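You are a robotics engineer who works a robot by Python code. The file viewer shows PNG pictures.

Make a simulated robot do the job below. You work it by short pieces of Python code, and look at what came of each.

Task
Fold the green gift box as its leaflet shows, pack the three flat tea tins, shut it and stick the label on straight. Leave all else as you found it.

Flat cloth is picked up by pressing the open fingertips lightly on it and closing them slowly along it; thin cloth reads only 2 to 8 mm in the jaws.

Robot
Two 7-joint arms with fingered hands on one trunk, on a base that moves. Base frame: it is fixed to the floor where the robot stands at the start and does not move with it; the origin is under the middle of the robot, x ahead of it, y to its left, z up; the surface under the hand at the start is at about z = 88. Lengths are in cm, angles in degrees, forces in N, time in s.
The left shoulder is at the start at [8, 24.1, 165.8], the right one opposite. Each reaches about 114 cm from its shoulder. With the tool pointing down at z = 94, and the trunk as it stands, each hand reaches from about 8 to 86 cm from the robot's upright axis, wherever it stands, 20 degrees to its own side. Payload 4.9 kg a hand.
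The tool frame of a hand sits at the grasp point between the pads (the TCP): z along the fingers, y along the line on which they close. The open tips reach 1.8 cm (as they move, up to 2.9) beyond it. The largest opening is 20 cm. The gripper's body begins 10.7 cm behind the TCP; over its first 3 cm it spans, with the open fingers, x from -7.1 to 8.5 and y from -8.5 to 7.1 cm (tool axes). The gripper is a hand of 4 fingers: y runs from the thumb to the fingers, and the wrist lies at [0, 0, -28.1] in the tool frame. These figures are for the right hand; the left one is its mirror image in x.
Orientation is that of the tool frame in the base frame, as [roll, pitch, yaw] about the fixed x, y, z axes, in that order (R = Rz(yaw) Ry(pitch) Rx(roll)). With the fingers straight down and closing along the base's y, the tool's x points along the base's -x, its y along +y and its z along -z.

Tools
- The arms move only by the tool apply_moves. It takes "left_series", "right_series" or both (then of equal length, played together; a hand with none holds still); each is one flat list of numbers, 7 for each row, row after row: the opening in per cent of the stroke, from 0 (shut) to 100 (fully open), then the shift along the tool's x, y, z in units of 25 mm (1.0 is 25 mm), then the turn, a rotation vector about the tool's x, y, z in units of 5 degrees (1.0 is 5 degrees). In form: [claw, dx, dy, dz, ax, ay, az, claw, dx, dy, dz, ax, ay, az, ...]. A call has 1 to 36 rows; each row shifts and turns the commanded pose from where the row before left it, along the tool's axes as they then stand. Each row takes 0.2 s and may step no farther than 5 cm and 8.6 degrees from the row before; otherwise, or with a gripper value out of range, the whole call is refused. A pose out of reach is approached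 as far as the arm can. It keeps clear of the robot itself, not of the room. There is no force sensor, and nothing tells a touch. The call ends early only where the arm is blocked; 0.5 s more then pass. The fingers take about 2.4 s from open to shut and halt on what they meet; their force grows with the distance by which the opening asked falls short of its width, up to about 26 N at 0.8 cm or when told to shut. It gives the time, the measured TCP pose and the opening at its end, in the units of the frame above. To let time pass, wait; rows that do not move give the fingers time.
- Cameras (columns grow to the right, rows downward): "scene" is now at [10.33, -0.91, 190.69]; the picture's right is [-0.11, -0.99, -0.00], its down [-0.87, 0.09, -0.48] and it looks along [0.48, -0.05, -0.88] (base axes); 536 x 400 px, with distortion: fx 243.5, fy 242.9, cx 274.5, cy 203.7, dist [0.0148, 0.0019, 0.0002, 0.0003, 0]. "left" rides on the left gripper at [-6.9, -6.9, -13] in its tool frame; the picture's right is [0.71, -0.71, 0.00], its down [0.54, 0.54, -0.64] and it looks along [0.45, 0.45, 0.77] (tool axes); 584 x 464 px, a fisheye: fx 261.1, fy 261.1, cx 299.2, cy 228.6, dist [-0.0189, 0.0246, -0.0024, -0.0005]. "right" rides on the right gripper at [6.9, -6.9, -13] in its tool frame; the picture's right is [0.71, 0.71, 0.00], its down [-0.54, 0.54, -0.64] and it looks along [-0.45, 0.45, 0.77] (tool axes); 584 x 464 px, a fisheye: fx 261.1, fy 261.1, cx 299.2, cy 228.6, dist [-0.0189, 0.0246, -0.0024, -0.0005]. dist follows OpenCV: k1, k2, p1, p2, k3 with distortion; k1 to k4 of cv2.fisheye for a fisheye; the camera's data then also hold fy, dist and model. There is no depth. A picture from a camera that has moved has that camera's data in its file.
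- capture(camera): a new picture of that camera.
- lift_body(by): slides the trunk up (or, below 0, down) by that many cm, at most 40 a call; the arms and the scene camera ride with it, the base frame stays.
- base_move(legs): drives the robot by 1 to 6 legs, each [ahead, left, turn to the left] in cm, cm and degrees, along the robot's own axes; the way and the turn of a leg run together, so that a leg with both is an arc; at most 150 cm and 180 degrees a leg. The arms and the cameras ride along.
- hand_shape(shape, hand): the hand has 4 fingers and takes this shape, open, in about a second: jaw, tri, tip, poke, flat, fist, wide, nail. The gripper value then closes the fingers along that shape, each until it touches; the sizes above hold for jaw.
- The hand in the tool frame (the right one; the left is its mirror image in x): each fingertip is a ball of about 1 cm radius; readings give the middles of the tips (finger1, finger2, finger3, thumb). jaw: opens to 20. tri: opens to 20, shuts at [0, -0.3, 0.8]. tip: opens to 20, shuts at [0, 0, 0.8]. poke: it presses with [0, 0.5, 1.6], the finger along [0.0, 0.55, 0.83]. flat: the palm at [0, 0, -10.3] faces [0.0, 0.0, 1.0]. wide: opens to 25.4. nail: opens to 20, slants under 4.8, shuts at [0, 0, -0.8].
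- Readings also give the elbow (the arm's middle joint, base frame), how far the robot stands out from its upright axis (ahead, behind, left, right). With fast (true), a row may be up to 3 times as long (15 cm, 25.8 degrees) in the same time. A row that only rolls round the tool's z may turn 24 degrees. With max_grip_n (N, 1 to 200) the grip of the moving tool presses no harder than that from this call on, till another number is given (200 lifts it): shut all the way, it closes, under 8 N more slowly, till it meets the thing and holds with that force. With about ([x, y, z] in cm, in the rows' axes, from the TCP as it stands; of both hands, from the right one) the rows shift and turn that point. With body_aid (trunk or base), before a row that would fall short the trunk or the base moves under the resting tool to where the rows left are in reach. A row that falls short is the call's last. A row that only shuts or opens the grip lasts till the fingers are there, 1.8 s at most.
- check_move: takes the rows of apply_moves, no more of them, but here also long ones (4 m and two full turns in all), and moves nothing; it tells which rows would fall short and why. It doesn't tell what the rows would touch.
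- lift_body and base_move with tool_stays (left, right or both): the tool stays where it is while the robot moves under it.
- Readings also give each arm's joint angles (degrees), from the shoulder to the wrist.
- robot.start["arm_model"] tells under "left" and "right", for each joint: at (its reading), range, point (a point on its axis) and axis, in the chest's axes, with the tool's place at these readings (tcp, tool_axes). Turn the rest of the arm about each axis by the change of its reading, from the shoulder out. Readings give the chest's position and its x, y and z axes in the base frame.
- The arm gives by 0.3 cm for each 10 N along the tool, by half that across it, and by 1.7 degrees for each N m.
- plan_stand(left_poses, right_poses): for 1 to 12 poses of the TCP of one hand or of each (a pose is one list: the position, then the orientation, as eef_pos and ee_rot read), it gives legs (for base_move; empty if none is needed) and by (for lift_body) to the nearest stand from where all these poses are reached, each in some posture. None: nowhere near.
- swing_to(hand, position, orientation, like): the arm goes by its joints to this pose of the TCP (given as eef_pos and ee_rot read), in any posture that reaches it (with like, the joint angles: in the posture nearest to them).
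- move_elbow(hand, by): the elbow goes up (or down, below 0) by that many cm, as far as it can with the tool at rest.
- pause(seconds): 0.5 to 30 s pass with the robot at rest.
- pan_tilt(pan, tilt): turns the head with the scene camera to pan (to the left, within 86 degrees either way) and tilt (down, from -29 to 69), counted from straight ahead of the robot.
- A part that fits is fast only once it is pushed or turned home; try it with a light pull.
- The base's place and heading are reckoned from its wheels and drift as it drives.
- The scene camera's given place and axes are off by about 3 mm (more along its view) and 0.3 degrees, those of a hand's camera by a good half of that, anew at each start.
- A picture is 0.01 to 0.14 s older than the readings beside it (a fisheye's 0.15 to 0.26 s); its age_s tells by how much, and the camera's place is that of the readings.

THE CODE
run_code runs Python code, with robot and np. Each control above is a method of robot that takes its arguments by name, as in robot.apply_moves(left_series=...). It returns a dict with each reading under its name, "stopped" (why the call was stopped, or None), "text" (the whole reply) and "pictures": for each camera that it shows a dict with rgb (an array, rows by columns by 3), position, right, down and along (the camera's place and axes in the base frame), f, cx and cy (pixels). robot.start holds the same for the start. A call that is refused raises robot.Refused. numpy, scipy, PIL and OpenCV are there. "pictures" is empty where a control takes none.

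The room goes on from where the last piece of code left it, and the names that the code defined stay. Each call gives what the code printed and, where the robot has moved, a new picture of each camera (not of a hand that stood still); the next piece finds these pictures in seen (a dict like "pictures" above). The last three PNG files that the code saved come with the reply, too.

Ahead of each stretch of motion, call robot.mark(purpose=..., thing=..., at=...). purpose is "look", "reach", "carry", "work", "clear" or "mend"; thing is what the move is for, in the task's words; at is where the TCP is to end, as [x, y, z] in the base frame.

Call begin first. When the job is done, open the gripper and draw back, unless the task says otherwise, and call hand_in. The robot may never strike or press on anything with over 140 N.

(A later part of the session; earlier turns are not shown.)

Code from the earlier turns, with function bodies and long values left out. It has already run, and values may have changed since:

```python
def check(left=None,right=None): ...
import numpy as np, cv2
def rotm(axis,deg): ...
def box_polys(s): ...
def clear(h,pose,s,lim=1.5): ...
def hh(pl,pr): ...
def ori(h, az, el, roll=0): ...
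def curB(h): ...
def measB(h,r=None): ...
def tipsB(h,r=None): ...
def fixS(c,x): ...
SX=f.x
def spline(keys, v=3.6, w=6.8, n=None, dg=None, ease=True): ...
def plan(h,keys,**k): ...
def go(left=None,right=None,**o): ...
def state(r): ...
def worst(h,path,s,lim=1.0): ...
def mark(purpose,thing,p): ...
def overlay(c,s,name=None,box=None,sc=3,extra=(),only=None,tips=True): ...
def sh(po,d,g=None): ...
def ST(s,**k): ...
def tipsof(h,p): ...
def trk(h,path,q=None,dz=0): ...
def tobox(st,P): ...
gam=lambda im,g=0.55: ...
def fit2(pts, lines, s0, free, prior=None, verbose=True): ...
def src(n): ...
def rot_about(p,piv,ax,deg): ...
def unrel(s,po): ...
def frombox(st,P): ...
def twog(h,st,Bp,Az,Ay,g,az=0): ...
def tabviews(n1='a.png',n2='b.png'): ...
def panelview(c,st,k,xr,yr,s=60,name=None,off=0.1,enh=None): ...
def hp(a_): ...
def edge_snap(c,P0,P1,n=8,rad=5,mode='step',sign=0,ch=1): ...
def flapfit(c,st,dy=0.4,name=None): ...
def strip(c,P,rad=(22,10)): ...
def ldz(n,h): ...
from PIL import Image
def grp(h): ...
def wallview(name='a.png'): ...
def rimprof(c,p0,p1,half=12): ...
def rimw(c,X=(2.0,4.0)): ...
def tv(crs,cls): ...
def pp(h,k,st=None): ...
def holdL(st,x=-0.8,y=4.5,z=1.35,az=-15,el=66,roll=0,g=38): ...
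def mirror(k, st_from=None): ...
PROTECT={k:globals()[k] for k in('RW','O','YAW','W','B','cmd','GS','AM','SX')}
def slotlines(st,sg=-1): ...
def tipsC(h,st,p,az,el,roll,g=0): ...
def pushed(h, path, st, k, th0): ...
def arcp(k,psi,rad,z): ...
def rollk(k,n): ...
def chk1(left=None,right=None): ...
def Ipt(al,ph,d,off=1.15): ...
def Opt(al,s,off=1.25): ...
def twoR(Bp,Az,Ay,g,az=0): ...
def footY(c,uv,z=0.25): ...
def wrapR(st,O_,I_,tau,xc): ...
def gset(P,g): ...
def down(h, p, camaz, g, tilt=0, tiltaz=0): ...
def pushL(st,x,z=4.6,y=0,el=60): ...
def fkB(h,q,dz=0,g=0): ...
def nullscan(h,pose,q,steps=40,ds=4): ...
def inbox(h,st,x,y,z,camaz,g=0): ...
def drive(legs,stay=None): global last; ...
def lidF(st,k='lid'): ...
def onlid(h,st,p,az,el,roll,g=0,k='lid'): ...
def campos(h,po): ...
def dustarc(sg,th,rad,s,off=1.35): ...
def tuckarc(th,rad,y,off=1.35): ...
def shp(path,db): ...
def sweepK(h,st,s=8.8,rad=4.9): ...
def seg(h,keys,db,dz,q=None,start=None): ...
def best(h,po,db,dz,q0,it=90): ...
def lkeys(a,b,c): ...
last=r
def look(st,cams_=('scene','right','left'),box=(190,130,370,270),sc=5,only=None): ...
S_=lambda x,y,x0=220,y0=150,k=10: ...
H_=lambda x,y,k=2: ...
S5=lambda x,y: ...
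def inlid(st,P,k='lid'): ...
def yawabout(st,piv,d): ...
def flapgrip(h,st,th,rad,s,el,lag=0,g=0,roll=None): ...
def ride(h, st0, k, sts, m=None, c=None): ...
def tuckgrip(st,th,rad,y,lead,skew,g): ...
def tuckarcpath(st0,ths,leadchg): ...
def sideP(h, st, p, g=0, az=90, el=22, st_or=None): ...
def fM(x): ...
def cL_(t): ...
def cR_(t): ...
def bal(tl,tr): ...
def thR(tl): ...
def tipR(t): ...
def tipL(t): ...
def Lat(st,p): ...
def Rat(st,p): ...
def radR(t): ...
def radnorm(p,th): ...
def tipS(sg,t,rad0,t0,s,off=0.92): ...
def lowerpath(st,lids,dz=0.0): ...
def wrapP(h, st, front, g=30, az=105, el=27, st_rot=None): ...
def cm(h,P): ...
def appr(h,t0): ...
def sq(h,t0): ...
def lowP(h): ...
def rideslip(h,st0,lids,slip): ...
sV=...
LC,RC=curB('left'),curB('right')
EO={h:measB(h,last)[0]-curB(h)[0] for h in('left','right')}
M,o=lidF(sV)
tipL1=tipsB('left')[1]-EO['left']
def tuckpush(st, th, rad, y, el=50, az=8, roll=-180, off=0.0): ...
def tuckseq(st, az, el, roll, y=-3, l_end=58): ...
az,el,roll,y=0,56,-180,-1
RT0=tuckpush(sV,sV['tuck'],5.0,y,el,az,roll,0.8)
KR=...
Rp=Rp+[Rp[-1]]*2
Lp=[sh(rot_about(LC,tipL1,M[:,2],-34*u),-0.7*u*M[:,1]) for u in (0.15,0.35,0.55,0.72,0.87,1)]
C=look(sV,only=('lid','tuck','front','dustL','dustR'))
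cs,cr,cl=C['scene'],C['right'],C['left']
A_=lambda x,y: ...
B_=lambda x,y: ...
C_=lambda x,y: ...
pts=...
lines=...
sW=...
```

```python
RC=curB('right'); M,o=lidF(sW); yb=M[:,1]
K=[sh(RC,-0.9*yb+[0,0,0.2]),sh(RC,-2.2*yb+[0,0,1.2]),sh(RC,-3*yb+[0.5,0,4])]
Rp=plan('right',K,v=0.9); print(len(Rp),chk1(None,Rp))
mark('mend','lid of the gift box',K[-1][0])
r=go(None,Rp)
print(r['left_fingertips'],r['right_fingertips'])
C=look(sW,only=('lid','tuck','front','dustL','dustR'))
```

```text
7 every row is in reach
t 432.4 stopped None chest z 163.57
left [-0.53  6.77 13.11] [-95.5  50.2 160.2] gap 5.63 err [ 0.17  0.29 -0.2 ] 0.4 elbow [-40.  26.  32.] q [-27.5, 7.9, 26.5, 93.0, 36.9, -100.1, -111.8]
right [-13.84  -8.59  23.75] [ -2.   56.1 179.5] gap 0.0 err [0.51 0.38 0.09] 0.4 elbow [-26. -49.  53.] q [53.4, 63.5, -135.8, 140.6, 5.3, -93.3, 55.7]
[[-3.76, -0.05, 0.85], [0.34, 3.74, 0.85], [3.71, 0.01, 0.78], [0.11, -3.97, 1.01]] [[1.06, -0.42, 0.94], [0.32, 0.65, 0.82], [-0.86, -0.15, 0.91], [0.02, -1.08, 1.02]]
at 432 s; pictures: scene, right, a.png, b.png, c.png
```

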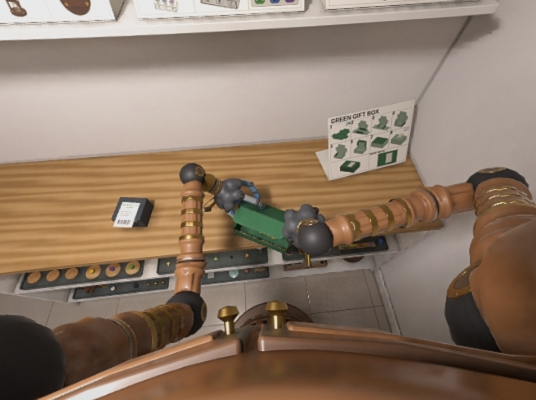

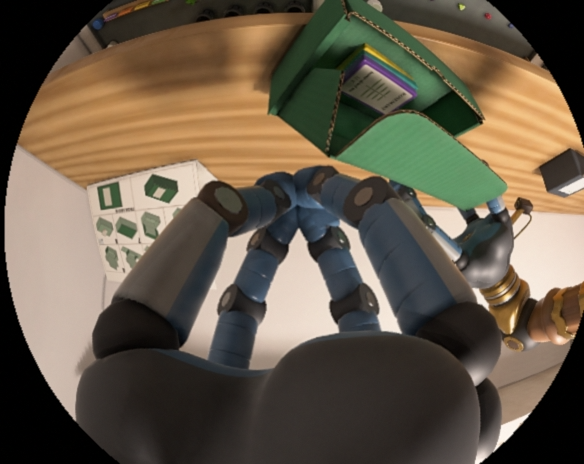

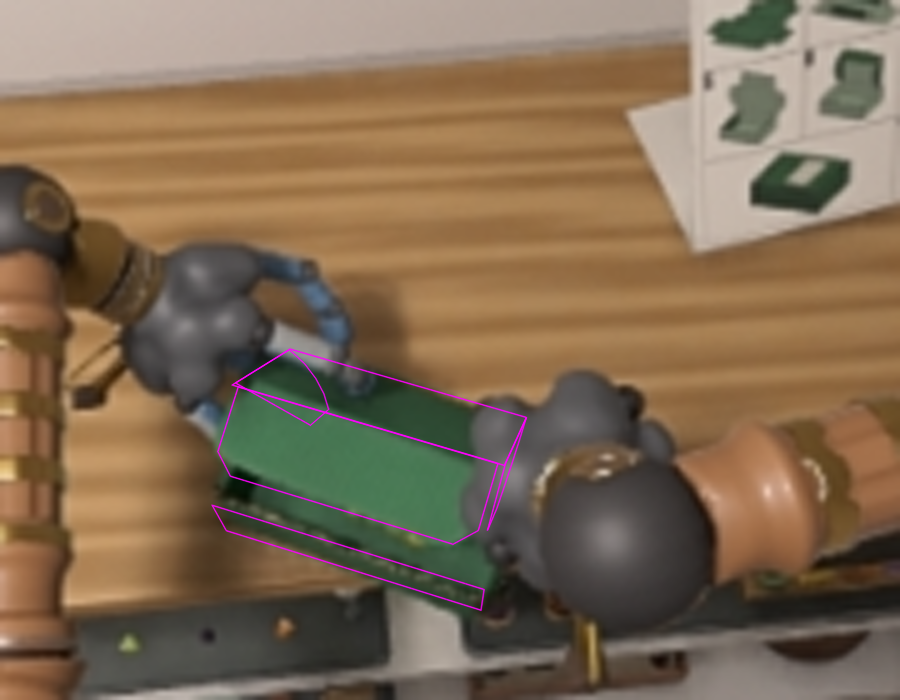

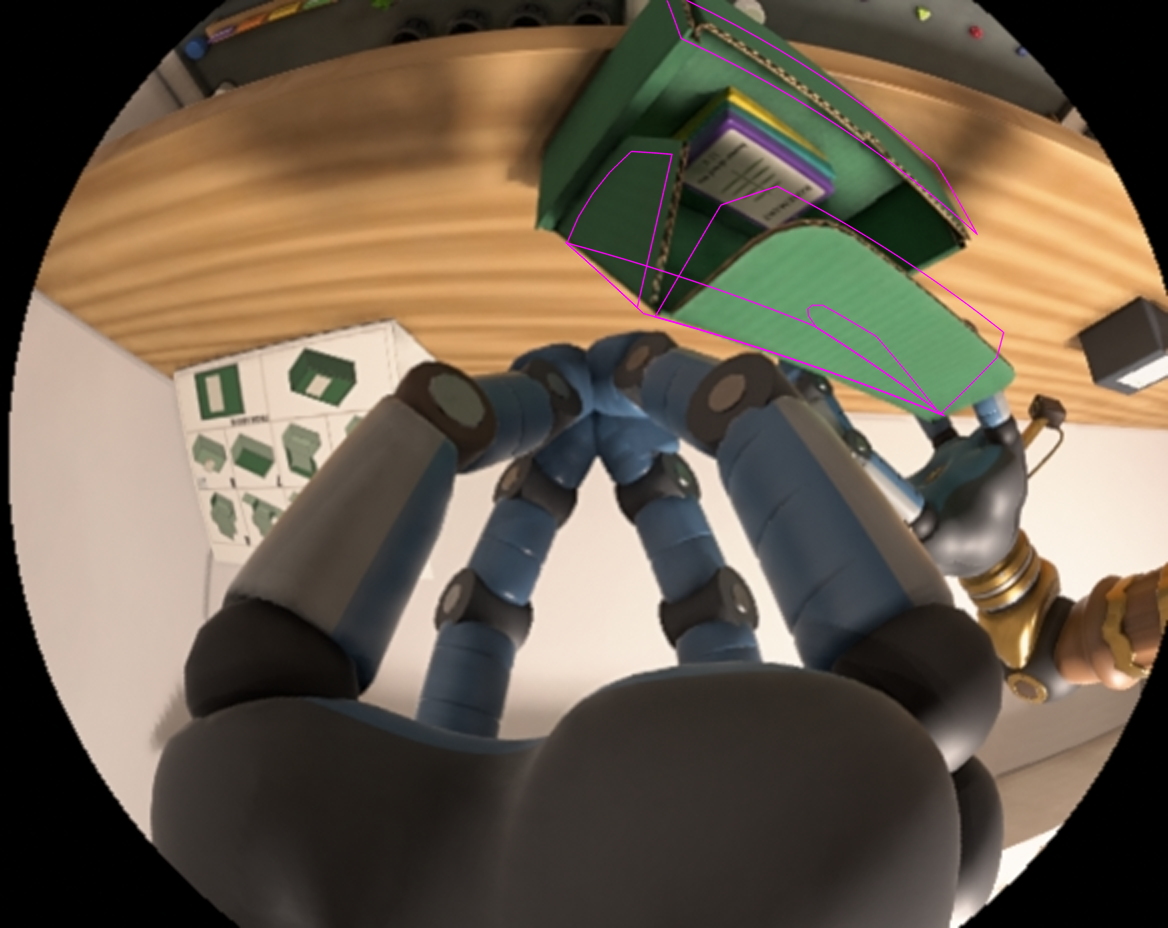

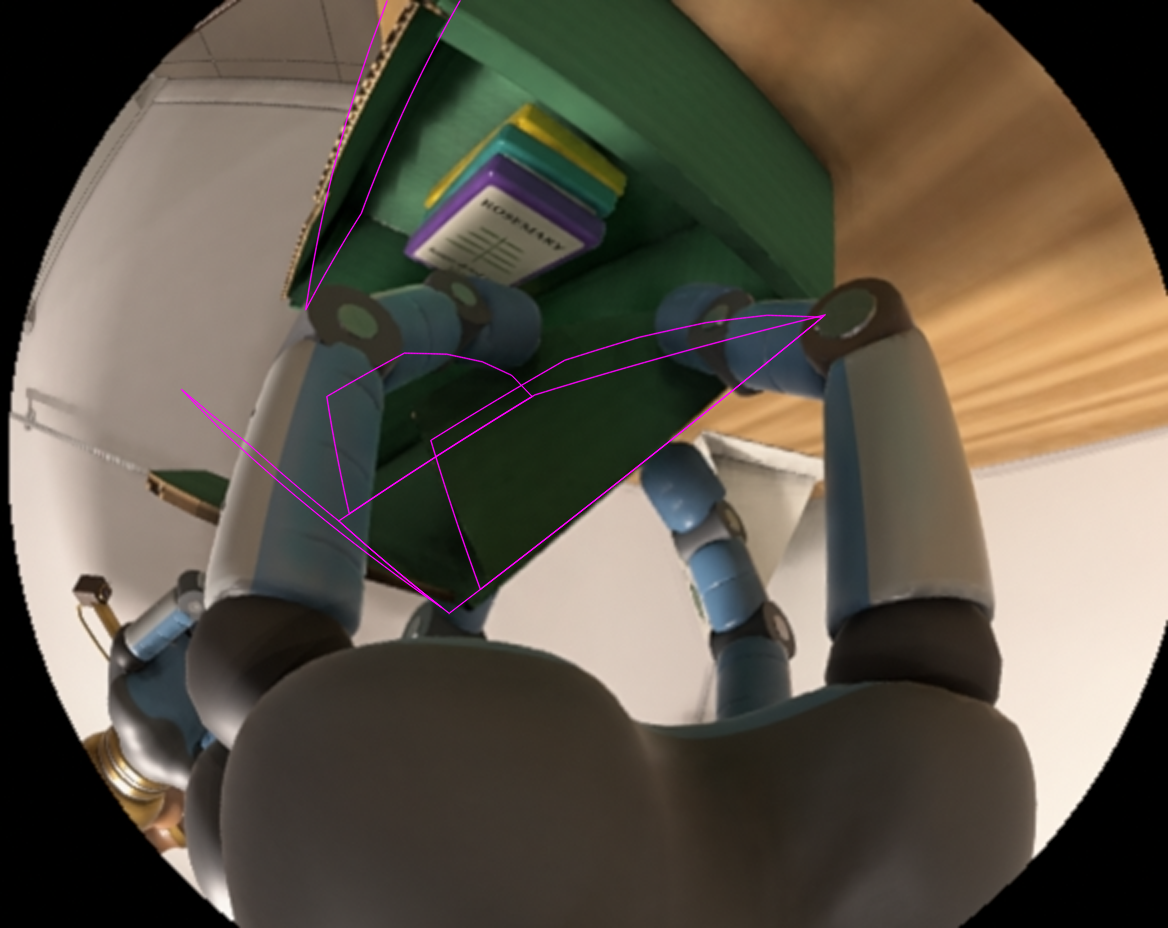

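```python
cs,cr,cl=C['scene'],C['right'],C['left']
pts=[(cr,H_(697,28),'front',(-15,-11.65)),(cr,H_(967,240),'front',(-15,11.65)),(cr,H_(537,227),'back',(14.85,-11.65)),(cr,H_(686,143),'dustR',(26.8,-17.2)),(cr,H_(928,417),'tuck',(29.85,10.3)),(cr,H_(657,316),'lid',(29.85,-10.8)),
(cl,H_(418,3),'front',(-15,11.65)),(cl,H_(286,297),'front',(-15,-11.65)),(cl,H_(833,175),'back',(7.6,11.65)),(cl,H_(470,607),'lid',(29.85,10.8)),(cl,H_(415,415),'dustL',(26.8,17.2)),(cs,S5(478,616),'front',(-7.6,-11.65)),(cs,S5(228,525),'front',(-7.6,11.65))]
lines=[(cr,H_(860,238),'tuck',(36.5,8.8),(36.5,-8.8)),(cr,H_(980,333),'tuck',(36.5,8.8),(36.5,-8.8)),(cl,H_(690,420),'lid',(15,10.8),(29.85,10.8)),(cr,H_(600,268),'lid',(15,-10.8),(29.85,-10.8))]
sX=fit2(pts,lines,ST(sW,pitch=0,roll=0,z=0.02,tuck=56),['x','y','yaw','lid','back','tuck','front','dustL','dustR'],prior={'back':1.5,'front':1.5})
print(inlid(sX,tipsB('left')))
EO={h:measB(h,last)[0]-curB(h)[0] for h in('left','right')}
def lidpush(h,st,s,y,az,el,roll,off=0.0,g=0):
    M,o=lidF(st); R=ori(h,az,el,roll); P=[o+M@[3,y,s]-R@[0,0,0.8],R,g]; d=((tipsof(h,P)-o)@M)[:,0].min()
    return sh(P,M[:,0]*(1.0+off-d))
for az,el,roll in((80,62,-120),(100,62,-100),(110,65,-90),(90,70,-100)):
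    RP=lidpush('right',sX,12.6,-4.5,az,el,roll,0.05)
    K=[[RP[0]+[-2.5,-2,4.2],ori('right',az*0.6,el,roll-25),0],sh(RP,(0.4,-0.2,1.4)),RP]
    Rp=plan('right',cm('right',K),v=2.5,w=6); dn=[lidpush('right',ST(sX,lid=l),12.6,-4.5,az,el,roll) for l in range(48,95,8)]
    Q,E,err,mg=trk('right',Rp+dn); print(az,el,len(Rp),worst('right',[sh(p,EO['right']) for p in Rp],sX,1.5),Q[len(Rp)].round(0),Q[-1].round(0),round(err,2),chk1(None,Rp+dn)[:100],min(hh(curB('left'),p) for p in Rp))
```

```text
{'x': -5.8, 'y': 1.8, 'yaw': -29.0, 'lid': 40.1, 'back': 91.1, 'tuck': 53.4, 'front': 85.8, 'dustL': 150.1, 'dustR': 90.4}
[-0.2, -0.2, 1.4, -0.7, 4.7, -0.2, 0.3, -0.6, 3.1, -1.0, -0.6, -4.9, -0.6, 0.6, 2.1, 5.1, -0.7, 0.4, 0.1, 3.6, 2.0, -0.3, -0.3, 0.7, 0.0, -0.1, 0.3, -0.5, 2.5, 2.6]
[[-3.81  6.2   8.71]
 [ 1.01  3.39  8.91]
 [ 2.97  6.64  5.61]
 [-1.53  9.51  4.94]]
80 62 9 {'lid': (-0.03, 13, 8), 'tuck': (0.38, 11, 8)} [  43.   86. -135.  117.   56.  -25.   25.] [  44.   72. -138.  112.   42.  -30.   28.] 0.0 every row is in reach 4.9
100 62 11 {'lid': (-0.03, 13, 10), 'tuck': (0.51, 12, 10)} [  35.   91. -139.  111.   94.  -20.   -4.] [  31.   81. -143.  106.   71.  -16.   15.] 0.0 every row is in reach 4.6
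110 65 12 {'lid': (-0.03, 13, 11), 'tuck': (0.53, 12, 11)} [  41.   83. -128.  109.   91.  -38.   -5.] [  37.   75. -135.  104.   79.  -33.    3.] 0.0 every row is in reach 4.1
90 70 9 {'lid': (-0.03, 13, 8), 'tuck': (0.42, 12, 8)} [  48.   74. -122.  115.   66.  -50.   18.] [  46.   65. -129.  110.   54.  -48.   23.] 0.0 every row is in reach 4.2
at 432 s; pictures: scene
```

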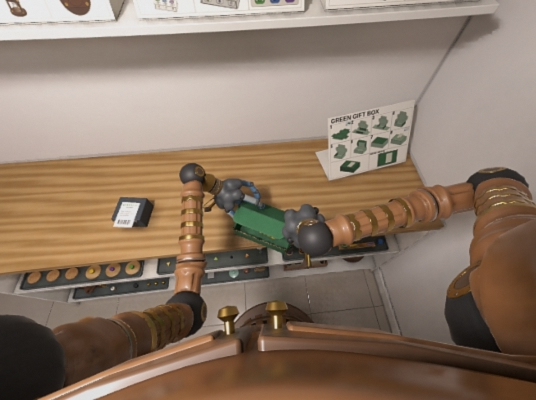

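```python
cams=look(sX)
print(EO)
state(last)
```

```text
{'left': array([ 0.17109158,  0.29447894, -0.20497233]), 'right': array([0.50969025, 0.38061415, 0.08743687])}
t 432.4 stopped None chest z 163.57
left [-0.53  6.77 13.11] [-95.5  50.2 160.2] gap 5.63 err [ 0.17  0.29 -0.2 ] 0.4 elbow [-40.  26.  32.] q [-27.5, 7.9, 26.5, 93.0, 36.9, -100.1, -111.8]
right [-13.84  -8.59  23.75] [ -2.   56.1 179.5] gap 0.0 err [0.51 0.38 0.09] 0.4 elbow [-26. -49.  53.] q [53.4, 63.5, -135.8, 140.6, 5.3, -93.3, 55.7]
at 432 s; pictures: a.png, b.png, c.png
```

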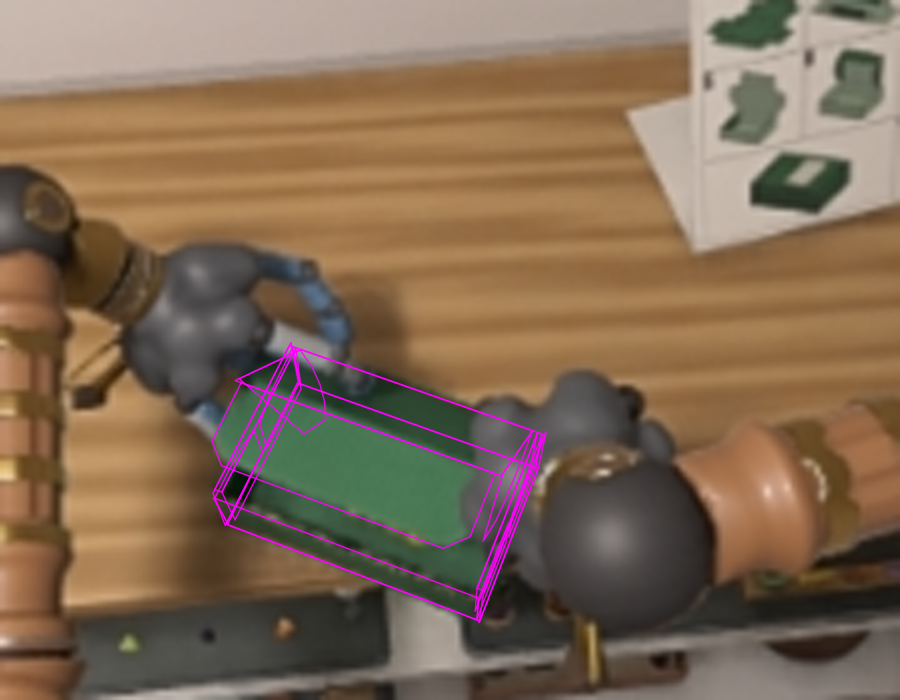

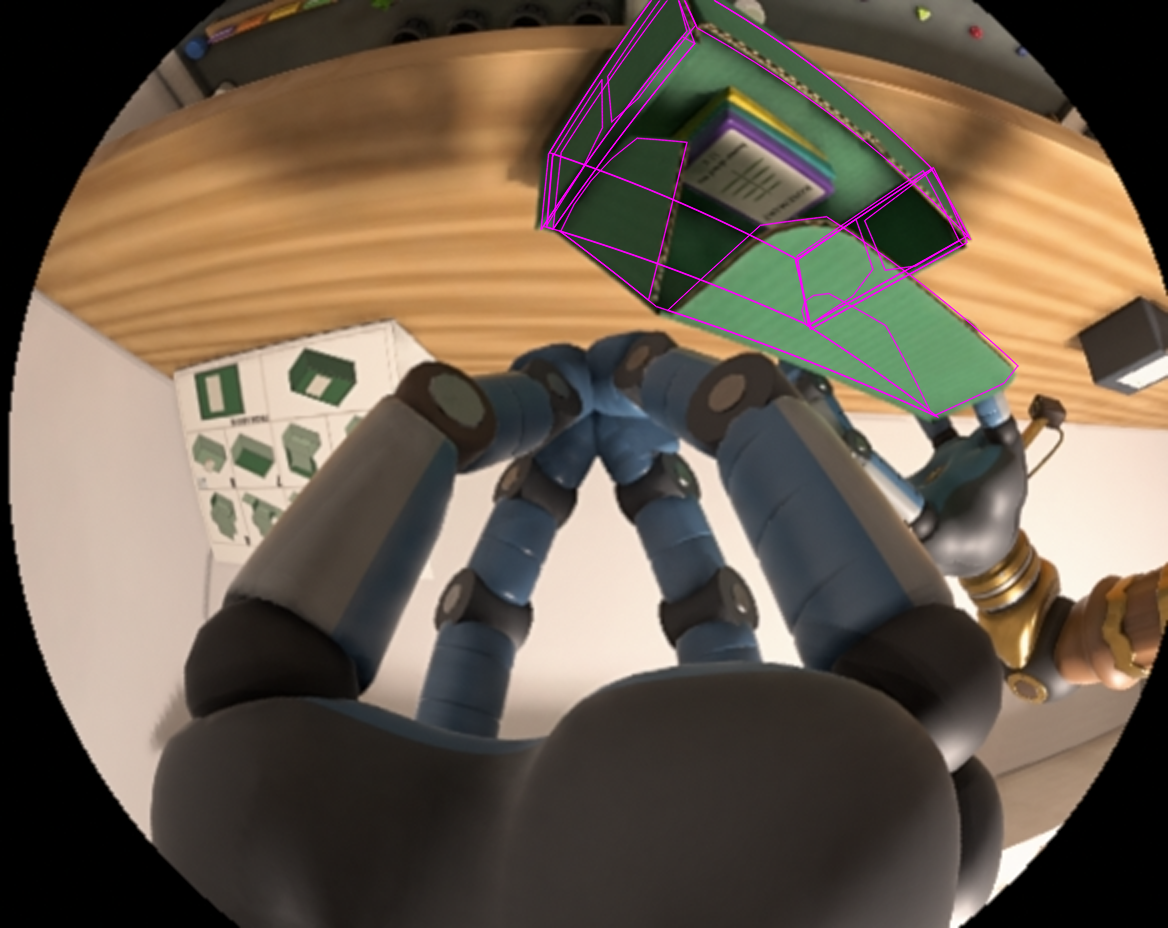

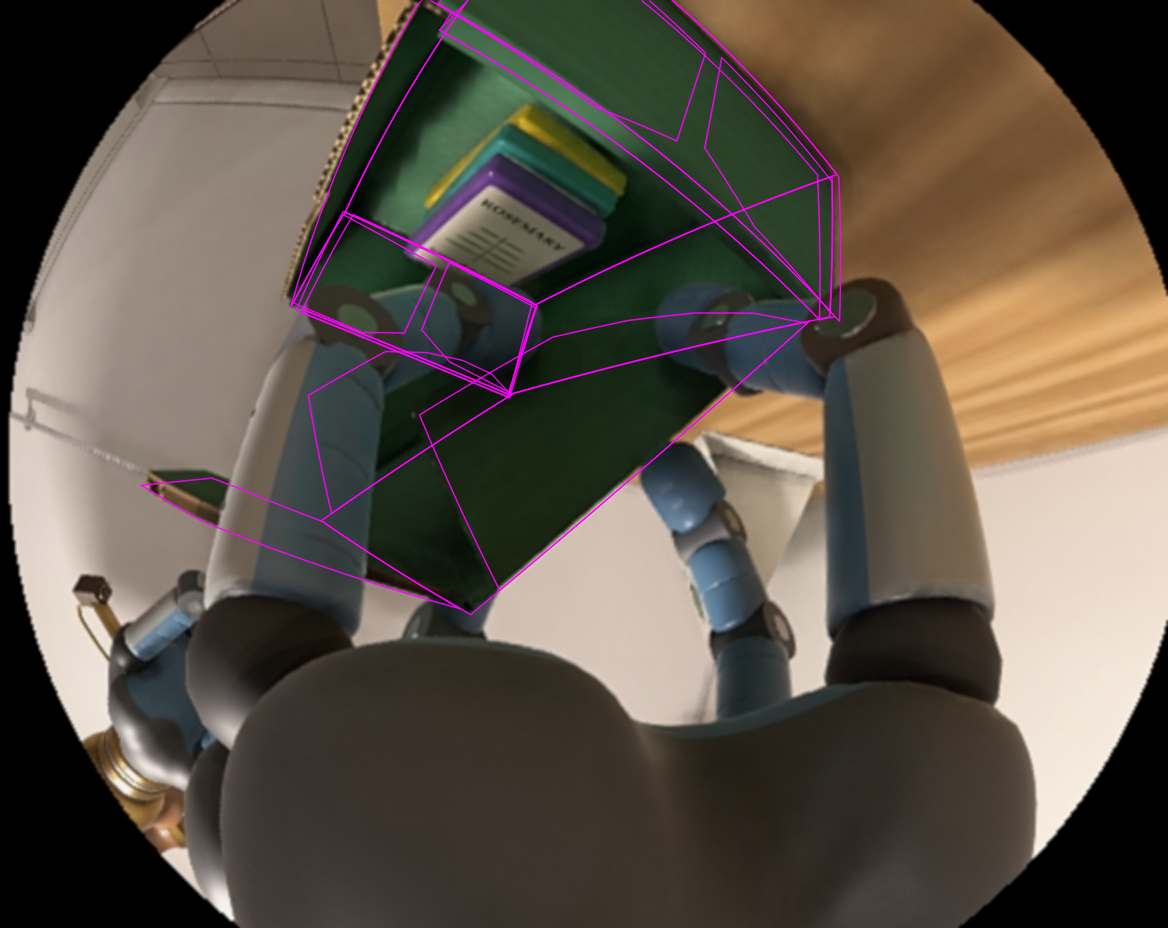

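```python
for az,el,roll in [(90,70,-100),(110,65,-90),(70,72,-120),(60,75,-135)]:
    RP=lidpush('right',sX,12.6,-4.5,az,el,roll,0.05)
    K=[[RP[0]+[-2.5,-2,4.2],ori('right',az*0.6,el,roll-25),0],sh(RP,(0.4,-0.2,1.4)),RP]
    P=plan('right',cm('right',K),v=2.5,w=6)
    Pm=[sh(p,EO['right']) for p in P]
    print((az,el,roll),len(P),RP[0].round(2))
    print(inlid(sX,tipsof('right',RP)))
    print(' worst',worst('right',Pm[:-1],sX,2.0))
    print(' hh',min(hh(measB('left',last),p) for p in Pm) if np.isscalar(hh(measB('left',last),Pm[0])) else [hh(measB('left',last),p) for p in Pm][-1])
    try: print(check(right=P))
    except Exception as e: print(e)
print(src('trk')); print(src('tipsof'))
```

```text
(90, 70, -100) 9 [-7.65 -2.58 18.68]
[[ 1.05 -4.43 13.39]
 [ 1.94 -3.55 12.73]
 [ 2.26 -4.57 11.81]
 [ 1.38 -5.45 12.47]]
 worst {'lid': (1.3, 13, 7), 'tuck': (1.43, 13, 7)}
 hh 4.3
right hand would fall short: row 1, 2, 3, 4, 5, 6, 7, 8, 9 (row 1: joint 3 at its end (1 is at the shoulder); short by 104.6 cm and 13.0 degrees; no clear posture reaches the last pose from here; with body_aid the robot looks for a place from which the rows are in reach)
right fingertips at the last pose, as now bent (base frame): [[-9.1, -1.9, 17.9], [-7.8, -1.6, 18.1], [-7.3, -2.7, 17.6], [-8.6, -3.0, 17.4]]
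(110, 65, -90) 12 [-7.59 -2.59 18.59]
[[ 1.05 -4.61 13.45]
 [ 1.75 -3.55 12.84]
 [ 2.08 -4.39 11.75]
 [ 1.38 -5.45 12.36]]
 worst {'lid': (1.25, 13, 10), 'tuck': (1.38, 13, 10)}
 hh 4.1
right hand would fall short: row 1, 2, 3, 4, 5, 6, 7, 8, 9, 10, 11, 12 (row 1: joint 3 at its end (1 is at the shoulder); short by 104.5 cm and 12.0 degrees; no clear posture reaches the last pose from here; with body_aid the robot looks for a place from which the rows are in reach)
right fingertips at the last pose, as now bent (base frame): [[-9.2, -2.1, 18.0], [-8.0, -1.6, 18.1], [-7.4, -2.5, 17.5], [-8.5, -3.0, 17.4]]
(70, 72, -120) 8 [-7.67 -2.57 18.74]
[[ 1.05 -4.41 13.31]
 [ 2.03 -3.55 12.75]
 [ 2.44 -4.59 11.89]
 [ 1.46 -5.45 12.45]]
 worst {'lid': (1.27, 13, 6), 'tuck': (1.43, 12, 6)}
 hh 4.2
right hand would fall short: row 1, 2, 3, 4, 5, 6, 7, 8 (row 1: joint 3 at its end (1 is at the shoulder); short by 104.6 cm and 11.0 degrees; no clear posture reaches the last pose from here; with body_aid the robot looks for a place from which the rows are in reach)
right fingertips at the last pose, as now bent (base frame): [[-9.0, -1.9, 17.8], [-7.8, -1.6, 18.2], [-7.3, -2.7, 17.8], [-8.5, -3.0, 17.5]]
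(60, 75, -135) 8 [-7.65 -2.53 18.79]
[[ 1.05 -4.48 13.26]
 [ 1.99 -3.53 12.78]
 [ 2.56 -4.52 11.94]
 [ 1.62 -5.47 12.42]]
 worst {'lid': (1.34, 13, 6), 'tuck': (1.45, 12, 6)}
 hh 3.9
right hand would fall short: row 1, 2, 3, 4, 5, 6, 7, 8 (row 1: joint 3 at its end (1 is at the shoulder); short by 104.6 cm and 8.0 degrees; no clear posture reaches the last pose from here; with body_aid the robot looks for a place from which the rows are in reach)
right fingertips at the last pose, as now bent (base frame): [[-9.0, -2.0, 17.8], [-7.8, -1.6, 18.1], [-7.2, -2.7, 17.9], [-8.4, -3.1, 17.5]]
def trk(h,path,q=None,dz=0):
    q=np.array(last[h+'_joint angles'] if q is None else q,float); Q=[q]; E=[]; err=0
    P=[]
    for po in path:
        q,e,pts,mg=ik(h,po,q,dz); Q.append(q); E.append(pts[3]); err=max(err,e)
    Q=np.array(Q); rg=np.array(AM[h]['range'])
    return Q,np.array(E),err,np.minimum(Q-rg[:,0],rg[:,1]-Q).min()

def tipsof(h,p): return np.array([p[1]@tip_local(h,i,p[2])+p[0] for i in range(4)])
at 432 s; pictures: scene
```

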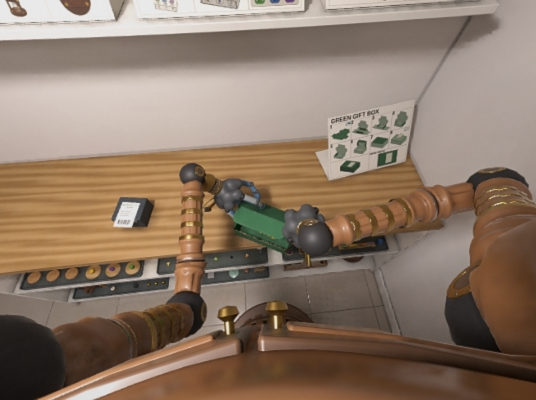

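```python
for az,el,roll in [(90,70,-100),(70,72,-120),(60,75,-135)]:
    RP=lidpush('right',sX,12.6,-4.5,az,el,roll,0.05)
    K=[[RP[0]+[-2.5,-2,4.2],ori('right',az*0.6,el,roll-25),0],sh(RP,(0.4,-0.2,1.4)),RP]
    P=plan('right',cm('right',K),v=2.5,w=6)
    print((az,el,roll),chk1(right=P))
    Q,E,err,mg=trk('right',P); print(Q[-1].round(0),err,mg)
    # later poses of the holder
    for lid in (58,69,89):
        s_=ST(sX,lid=lid); p=lidpush('right',s_,12.6,-4.5,az,el,roll,0.05)
        Q2,E2,err,mg=trk('right',spline([RP,p]),Q[-1]); print('   ',lid,p[0].round(1),Q2[-1].round(0),round(err,2),round(mg,1))
```

```text
(90, 70, -100) every row is in reach
[  48.   74. -122.  115.   66.  -50.   18.] 3.523201922010931e-07 6.400000000000006
    58 [-10.3  -1.1  15.8] [  47.   71. -125.  115.   61.  -50.   22.] 0.0 22.5
    69 [-11.4  -0.5  13.7] [  47.   68. -126.  114.   58.  -50.   23.] 0.0 20.8
    89 [-12.5   0.1   9.4] [  46.   65. -129.  110.   54.  -48.   23.] 0.0 18.3
(70, 72, -120) every row is in reach
[  50.   71. -122.  119.   53.  -56.   26.] 2.829777276453103e-07 6.400000000000006
    58 [-10.4  -1.1  15.9] [  49.   67. -124.  119.   48.  -57.   28.] 0.0 22.6
    69 [-11.5  -0.4  13.7] [  48.   65. -126.  118.   45.  -56.   29.] 0.0 20.7
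    89 [-12.6   0.2   9.4] [  48.   61. -129.  114.   41.  -54.   29.] 0.0 18.0
(60, 75, -135) every row is in reach
[  46.   72. -122.  120.   50.  -60.   26.] 2.4270873957094246e-07 6.400000000000006
    58 [-10.3  -1.   15.9] [  45.   68. -125.  119.   46.  -60.   28.] 0.0 22.4
    69 [-11.5  -0.4  13.7] [  45.   66. -126.  118.   43.  -60.   29.] 0.0 20.5
    89 [-12.6   0.2   9.4] [  44.   62. -129.  114.   39.  -58.   30.] 0.0 17.7
at 432 s; pictures: scene
```

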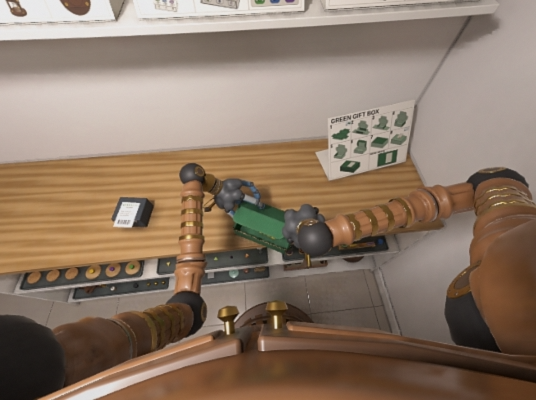

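```python
az,el,roll=90,70,-100
RP=lidpush('right',sX,12.6,-4.5,az,el,roll,0.05)
K=[[RP[0]+[-2.5,-2,4.2],ori('right',az*0.6,el,roll-25),0],sh(RP,(0.5,-0.3,1.2))]
P=plan('right',cm('right',K),v=2.5,w=6)
Pm=[sh(p,EO['right']) for p in P]
print(worst('right',Pm,sX,2.5))
mark('reach','lid of the gift box',RP[0])
r=go(right=P)
print(inlid(sX,tipsB('right',r)))
cams=look(sX)
```

```text
{'lid': (1.2, 13, 7), 'tuck': (1.45, 13, 7)}
t 434.6 stopped None chest z 163.53
left [-0.55  6.73 13.11] [-95.8  50.2 160. ] gap 5.6 err [ 0.15  0.26 -0.2 ] 0.3 elbow [-40.  26.  32.] q [-27.6, 7.7, 26.4, 93.1, 36.8, -99.9, -111.8]
right [-7.14 -2.82 19.88] [ 90.3  70.  -99.4] gap 0.0 err [0.51 0.43 0.09] 0.3 elbow [-21. -49.  61.] q [48.9, 73.1, -119.7, 116.2, 66.4, -53.5, 17.9]
[[ 2.01 -4.75 13.84]
 [ 2.84 -3.82 13.46]
 [ 3.26 -4.65 12.37]
 [ 2.39 -5.43 12.9 ]]
Traceback (most recent call last):
  File "code351", line 10, in <module>
    cams=look(sX)
  File "code303", line 7, in look
    c=avg(n,3); c=dict(c,rgb=c['rgb'].astype(np.uint8)); out[n]=c
  File "code149", line 2, in avg
    c=grab((n,))[n]; c=dict(c); c['rgb']=np.mean([c['rgb'].astype(float)]+[robot.capture(camera=n)['pictures'][n]['rgb'].astype(float) for i in range(k-1)],0); return c
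      ~~~~^^^^^^
  File "code25", line 7, in grab
    return cams({n:robot.capture(camera=n)['pictures'][n] for n in names})
TypeError: 'dict' object is not callable
at 435 s; pictures: scene, right
```

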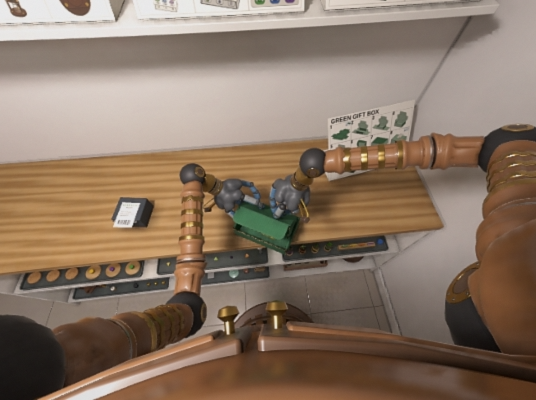

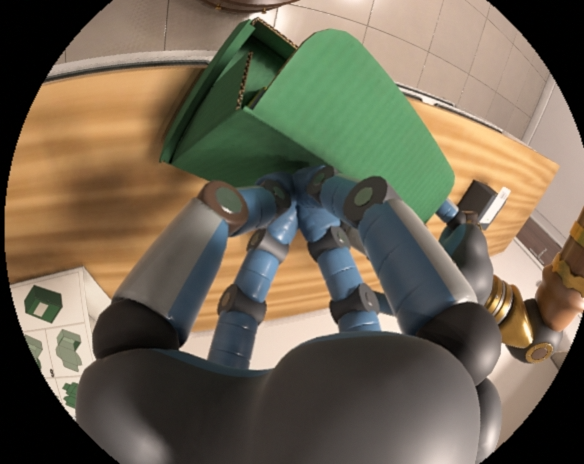

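```python
print(PROTECT.keys() if isinstance(PROTECT,dict) else type(PROTECT))
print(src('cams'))
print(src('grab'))
print({k:(type(v),getattr(v,'shape',None)) for k,v in cams['right'].items()})
print(robot.capture(camera='right')['pictures']['right'].keys())
import inspect
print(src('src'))
```

```text
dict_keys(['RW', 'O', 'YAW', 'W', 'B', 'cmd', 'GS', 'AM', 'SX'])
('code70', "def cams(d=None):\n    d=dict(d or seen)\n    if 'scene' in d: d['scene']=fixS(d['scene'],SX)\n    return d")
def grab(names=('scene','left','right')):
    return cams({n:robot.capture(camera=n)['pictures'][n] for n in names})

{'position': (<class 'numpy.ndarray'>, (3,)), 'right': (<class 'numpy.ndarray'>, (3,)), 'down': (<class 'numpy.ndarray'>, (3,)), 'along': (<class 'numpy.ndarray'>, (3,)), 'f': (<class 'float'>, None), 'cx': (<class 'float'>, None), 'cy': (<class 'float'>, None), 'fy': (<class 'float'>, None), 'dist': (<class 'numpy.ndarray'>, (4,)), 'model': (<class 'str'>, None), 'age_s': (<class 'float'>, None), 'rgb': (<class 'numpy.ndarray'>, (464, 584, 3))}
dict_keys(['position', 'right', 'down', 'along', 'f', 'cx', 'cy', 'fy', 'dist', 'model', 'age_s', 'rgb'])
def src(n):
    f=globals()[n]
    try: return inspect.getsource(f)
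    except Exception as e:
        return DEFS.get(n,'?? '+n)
at 435 s; pictures: none, as the robot has not moved
```

```python
def cams(d=None):
    d=dict(d or seen)
    if 'scene' in d: d['scene']=fixS(d['scene'],SX)
    return d
PROTECT['cams']=cams
CC=look(sX)
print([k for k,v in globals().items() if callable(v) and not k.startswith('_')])
```

```text
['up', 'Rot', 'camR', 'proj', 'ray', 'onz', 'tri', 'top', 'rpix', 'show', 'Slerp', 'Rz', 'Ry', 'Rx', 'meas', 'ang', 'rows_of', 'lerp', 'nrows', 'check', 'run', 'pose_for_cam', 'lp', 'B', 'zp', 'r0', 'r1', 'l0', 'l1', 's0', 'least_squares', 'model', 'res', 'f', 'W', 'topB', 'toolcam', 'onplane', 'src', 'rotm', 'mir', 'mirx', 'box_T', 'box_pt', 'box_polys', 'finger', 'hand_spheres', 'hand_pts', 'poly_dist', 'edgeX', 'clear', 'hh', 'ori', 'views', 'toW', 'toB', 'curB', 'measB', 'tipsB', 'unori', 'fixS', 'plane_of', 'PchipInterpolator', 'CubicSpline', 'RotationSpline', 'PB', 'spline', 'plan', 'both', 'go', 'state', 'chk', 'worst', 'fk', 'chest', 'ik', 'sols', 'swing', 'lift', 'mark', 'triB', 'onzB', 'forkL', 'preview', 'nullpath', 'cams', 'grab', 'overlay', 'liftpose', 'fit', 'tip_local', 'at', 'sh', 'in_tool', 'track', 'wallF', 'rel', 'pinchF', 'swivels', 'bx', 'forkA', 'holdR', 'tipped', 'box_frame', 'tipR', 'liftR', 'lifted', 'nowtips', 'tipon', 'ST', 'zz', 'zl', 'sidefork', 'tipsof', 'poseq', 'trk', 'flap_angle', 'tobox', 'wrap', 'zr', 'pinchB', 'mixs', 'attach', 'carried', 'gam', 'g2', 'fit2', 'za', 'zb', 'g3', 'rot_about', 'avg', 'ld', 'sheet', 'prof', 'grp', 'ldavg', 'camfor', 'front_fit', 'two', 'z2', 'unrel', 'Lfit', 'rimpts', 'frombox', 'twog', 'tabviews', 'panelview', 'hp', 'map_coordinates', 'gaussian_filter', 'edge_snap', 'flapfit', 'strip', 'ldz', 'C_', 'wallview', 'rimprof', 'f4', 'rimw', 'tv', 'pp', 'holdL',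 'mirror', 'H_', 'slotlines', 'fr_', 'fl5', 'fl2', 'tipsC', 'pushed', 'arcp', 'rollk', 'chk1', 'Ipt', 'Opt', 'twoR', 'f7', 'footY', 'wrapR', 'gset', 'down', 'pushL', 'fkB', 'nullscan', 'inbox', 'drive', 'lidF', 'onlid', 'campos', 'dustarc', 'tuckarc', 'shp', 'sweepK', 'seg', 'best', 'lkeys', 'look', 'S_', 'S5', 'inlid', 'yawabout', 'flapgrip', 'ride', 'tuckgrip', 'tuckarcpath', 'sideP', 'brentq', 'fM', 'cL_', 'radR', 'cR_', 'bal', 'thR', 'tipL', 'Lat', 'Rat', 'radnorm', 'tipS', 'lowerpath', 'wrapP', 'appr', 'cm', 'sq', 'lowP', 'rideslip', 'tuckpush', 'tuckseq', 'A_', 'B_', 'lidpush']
at 435 s; pictures: a.png, b.png, c.png
```

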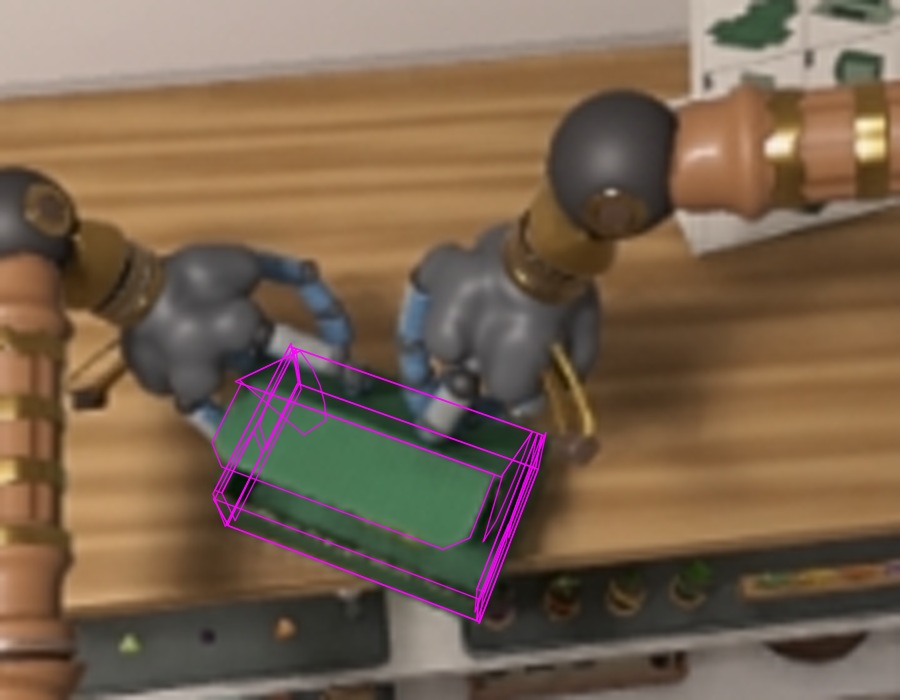

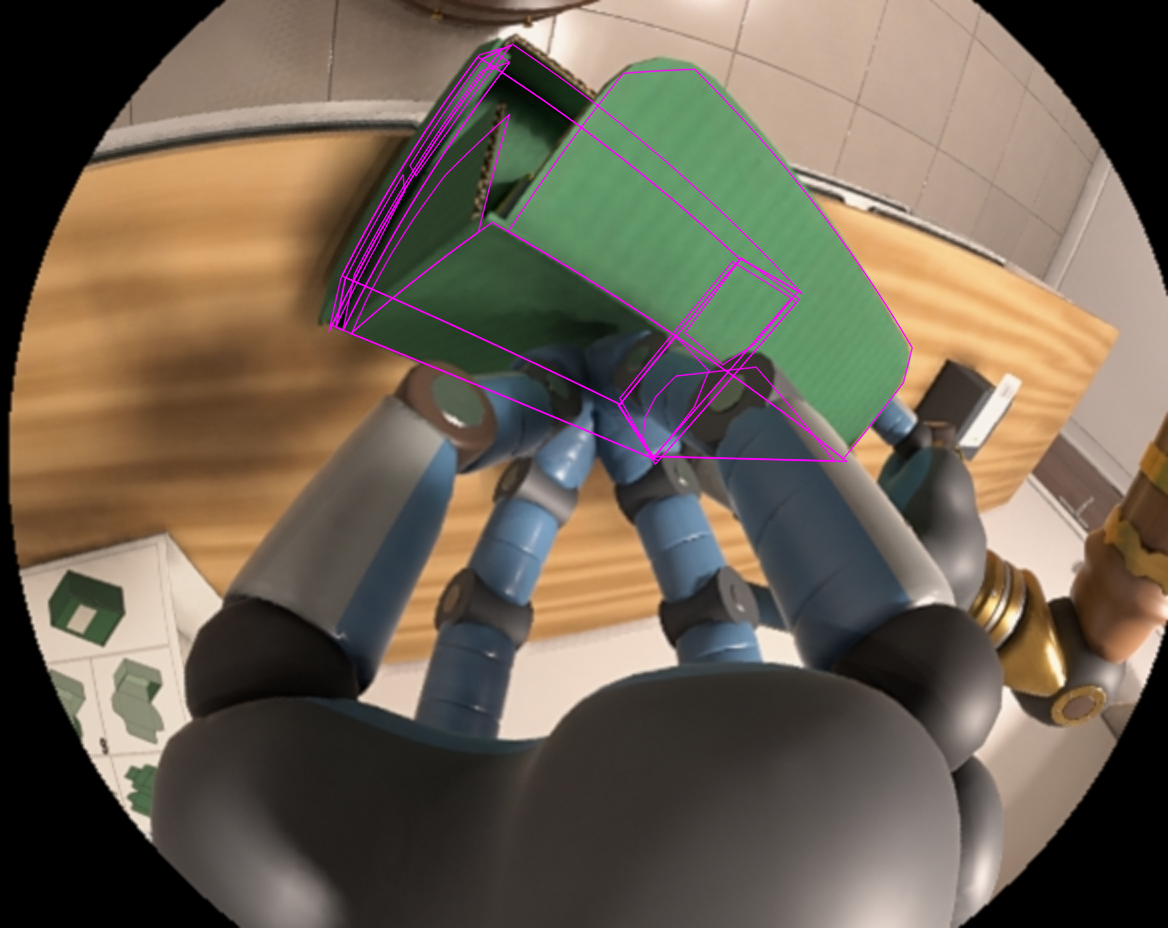

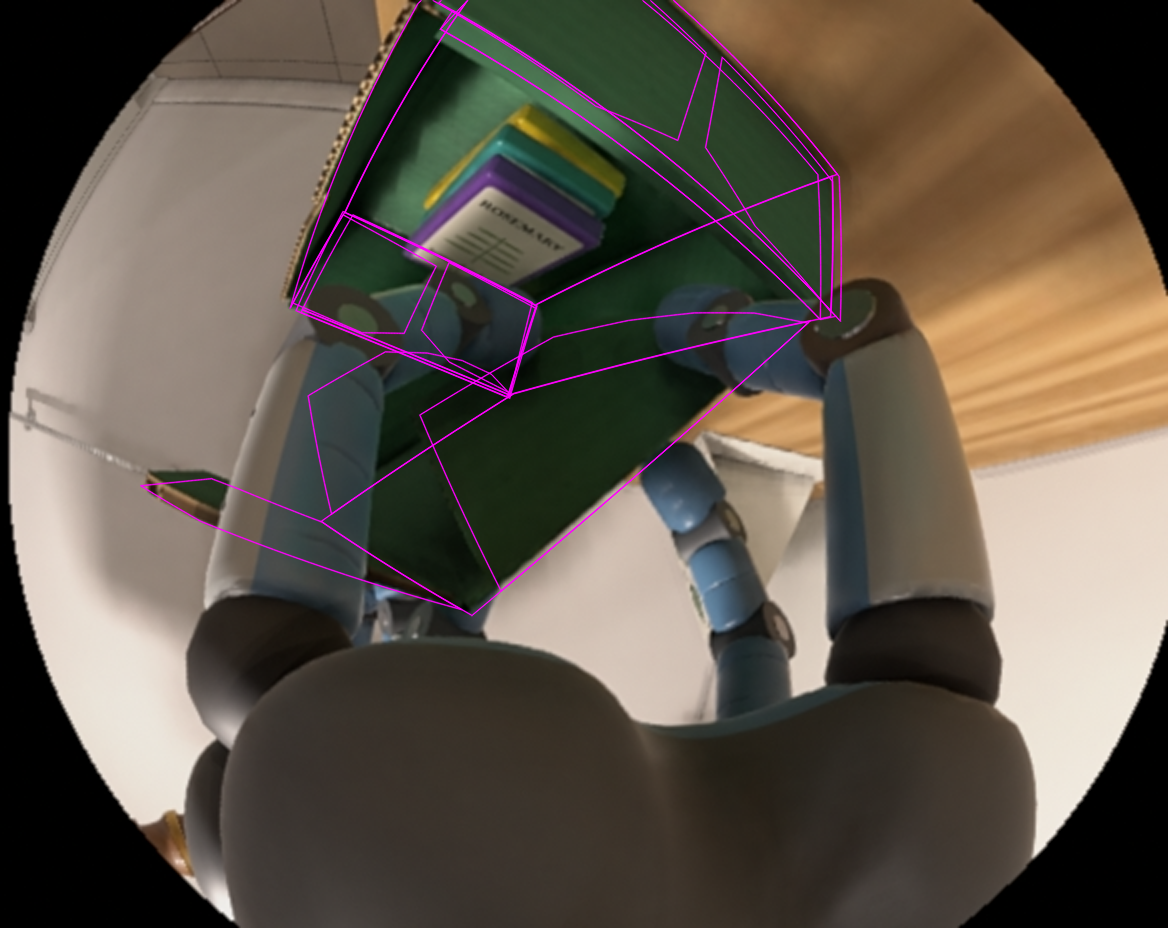

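```python
mL=measB('left',last); print(inlid(sX,tipsB('left',last))); print(tobox(sX,tipsB('left',last)).round(2))
def tpush(h,st,rad,y,az,el,roll,off=0.0):
    # shut hand; rad = distance of the TOUCHING tips from the crease; az is relative to the box
    M,o=lidF(st,'tuck'); R=rotm((0,0,1),st['yaw'])@ori(h,az,el,roll)
    P=[o+M@[3,y,rad]-R@[0,0,0.8],R,0]; T=(tipsof(h,P)-o)@M; j=np.argsort(T[:,0])[:2]
    return sh(P,M@[1.0+off-T[:,0].min(),0,rad-T[j,2].mean()])
RPf=lambda s_,s=12.6,y=-4.5: lidpush('right',s_,s,y,90,70,-100,0.0)
seq=[(40,54,5.0),(44,65,4.8),(50,80,4.4),(55,95,4.0),(59,107,3.6),(64,107,3.5),(69,106,3.4)]
q0=np.array(last['left_joint angles'],float)
for az in (-25,-10,0):
  for el in (40,50,58):
    for y in (2,0,-2):
        P=[tpush('left',ST(sX,lid=l,tuck=t),rad,y,az,el,180) for l,t,rad in seq]
        S=[ST(sX,lid=l,tuck=t,dustL=90) for l,t,rad in seq]
        Q,E,err,mg=trk('left',spline([curB('left'),P[0]])+P)
        h_=min(hh(p,RPf(s_)) for p,s_ in zip(P,S))
        w=worst('left',P,lambda i:S[i],1.5)
        print(az,el,y,'hh',h_,'err',round(err,2),'mg',round(mg),Q[-1].round(0),E[-1].round(0),{k:v[0] for k,v in w.items()})
```

```text
[[-3.81  6.17  8.72]
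 [ 1.01  3.34  8.91]
 [ 2.97  6.59  5.6 ]
 [-1.57  9.43  5.03]]
[[-1.15  6.17 11.41]
 [ 2.35  3.34 14.72]
 [ 6.    6.59 13.52]
 [ 2.97  9.43 10.1 ]]
-25 40 2 hh 5.2 err 0.0 mg 15 [-32. -28.  14. 113.  42. -47. -94.] [-64.  39.  34.] {'tuck': -0.08, 'lid': 0.83, 'front': -0.27}
-25 40 0 hh 4.0 err 0.0 mg 15 [-33. -28.  12. 114.  39. -45. -91.] [-64.  40.  34.] {'tuck': -0.08, 'lid': 0.83, 'front': -0.27}
-25 40 -2 hh 3.1 err 0.0 mg 15 [-34. -29.  10. 114.  36. -44. -87.] [-64.  40.  34.] {'tuck': -0.08, 'lid': 0.83, 'front': -0.27}
-25 50 2 hh 4.2 err 0.0 mg 15 [-34. -25.  14. 116.  28. -59. -82.] [-62.  39.  33.] {'tuck': -0.08, 'lid': 0.31, 'front': -0.04}
-25 50 0 hh 3.0 err 0.0 mg 15 [-36. -25.  12. 117.  26. -57. -78.] [-62.  39.  33.] {'tuck': -0.08, 'lid': 0.31, 'front': -0.04}
-25 50 -2 hh 2.4 err 0.0 mg 15 [-37. -25.  10. 117.  23. -56. -75.] [-62.  39.  33.] {'tuck': -0.08, 'lid': 0.31, 'front': -0.04}
-25 58 2 hh 3.4 err 0.0 mg 15 [-37. -21.  14. 117.  21. -69. -76.] [-59.  38.  32.] {'tuck': -0.1, 'lid': -0.09, 'front': 0.15}
-25 58 0 hh 2.1 err 0.0 mg 15 [-38. -21.  12. 118.  19. -68. -73.] [-59.  38.  32.] {'tuck': -0.1, 'lid': -0.09, 'front': 0.15}
-25 58 -2 hh 1.5 err 0.0 mg 15 [-40. -22.  11. 118.  17. -67. -69.] [-59.  38.  32.] {'tuck': -0.1, 'lid': -0.09, 'front': 0.15}
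-10 40 2 hh 4.1 err 0.0 mg 15 [-30. -30.   5. 115.  19. -37. -66.] [-66.  39.  35.] {'tuck': -0.08, 'front': -0.23, 'lid': 1.23}
-10 40 0 hh 3.0 err 0.0 mg 15 [-31. -31.   3. 115.  15. -36. -62.] [-66.  39.  35.] {'tuck': -0.08, 'front': -0.23, 'lid': 1.23}
-10 40 -2 hh 2.6 err 0.0 mg 15 [-31. -30.   1. 115.  10. -36. -58.] [-66.  39.  35.] {'tuck': -0.08, 'front': -0.23, 'lid': 1.23}
-10 50 2 hh 3.2 err 0.0 mg 15 [-34. -27.   7. 118.  12. -52. -58.] [-63.  39.  34.] {'tuck': -0.08, 'lid': 0.78, 'front': 0.02}
-10 50 0 hh 2.0 err 0.0 mg 15 [-35. -27.   5. 118.   8. -52. -54.] [-63.  39.  34.] {'tuck': -0.08, 'lid': 0.78, 'front': 0.02}
-10 50 -2 hh 1.5 err 0.0 mg 15 [-37. -27.   3. 118.   5. -52. -50.] [-63.  39.  34.] {'tuck': -0.08, 'lid': 0.78, 'front': 0.02}
-10 58 2 hh 2.5 err 0.0 mg 15 [-38. -23.   9. 119.   9. -65. -54.] [-60.  38.  33.] {'tuck': -0.08, 'lid': 0.31, 'front': 0.21}
-10 58 0 hh 1.2 err 0.0 mg 15 [-39. -23.   8. 119.   6. -65. -51.] [-60.  38.  33.] {'tuck': -0.08, 'lid': 0.31, 'front': 0.21}
-10 58 -2 hh 0.5 err 0.0 mg 15 [-41. -23.   6. 119.   4. -65. -48.] [-60.  38.  33.] {'tuck': -0.08, 'lid': 0.31, 'front': 0.21}
0 40 2 hh 3.4 err 0.0 mg 15 [-26. -31.  -2. 116.  -0. -35. -46.] [-67.  38.  35.] {'tuck': -0.08, 'front': -0.22, 'lid': 1.43}
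0 40 0 hh 2.3 err 0.0 mg 15 [-26. -31.  -4. 115.  -5. -35. -41.] [-67.  38.  35.] {'tuck': -0.08, 'front': -0.22, 'lid': 1.43}
0 40 -2 hh 1.9 err 0.0 mg 15 [-27. -31.  -7. 115. -10. -35. -37.] [-67.  38.  35.] {'tuck': -0.08, 'front': -0.22, 'lid': 1.43}
0 50 2 hh 2.6 err 0.0 mg 15 [-34. -27.   3. 118.  -2. -52. -40.] [-63.  39.  34.] {'tuck': -0.08, 'lid': 0.97, 'front': 0.02}
0 50 0 hh 1.3 err 0.0 mg 15 [-35. -27.   1. 118.  -5. -52. -37.] [-63.  39.  34.] {'tuck': -0.08, 'lid': 0.97, 'front': 0.02}
0 50 -2 hh 0.9 err 0.0 mg 15 [-36. -26.  -1. 118.  -8. -52. -33.] [-63.  39.  34.] {'tuck': -0.08, 'lid': 0.97, 'front': 0.02}
0 58 2 hh 2.1 err 0.0 mg 15 [-38. -23.   6. 119.  -1. -65. -40.] [-60.  38.  33.] {'tuck': -0.08, 'lid': 0.59, 'front': 0.22}
0 58 0 hh 0.6 err 0.0 mg 15 [-40. -23.   4. 119.  -3. -65. -36.] [-60.  38.  33.] {'tuck': -0.08, 'lid': 0.59, 'front': 0.22}
0 58 -2 hh -0.1 err 0.0 mg 15 [-41. -22.   2. 119.  -5. -65. -33.] [-60.  38.  33.] {'tuck': -0.08, 'lid': 0.59, 'front': 0.22}
at 435 s; pictures: none, as the robot has not moved
```

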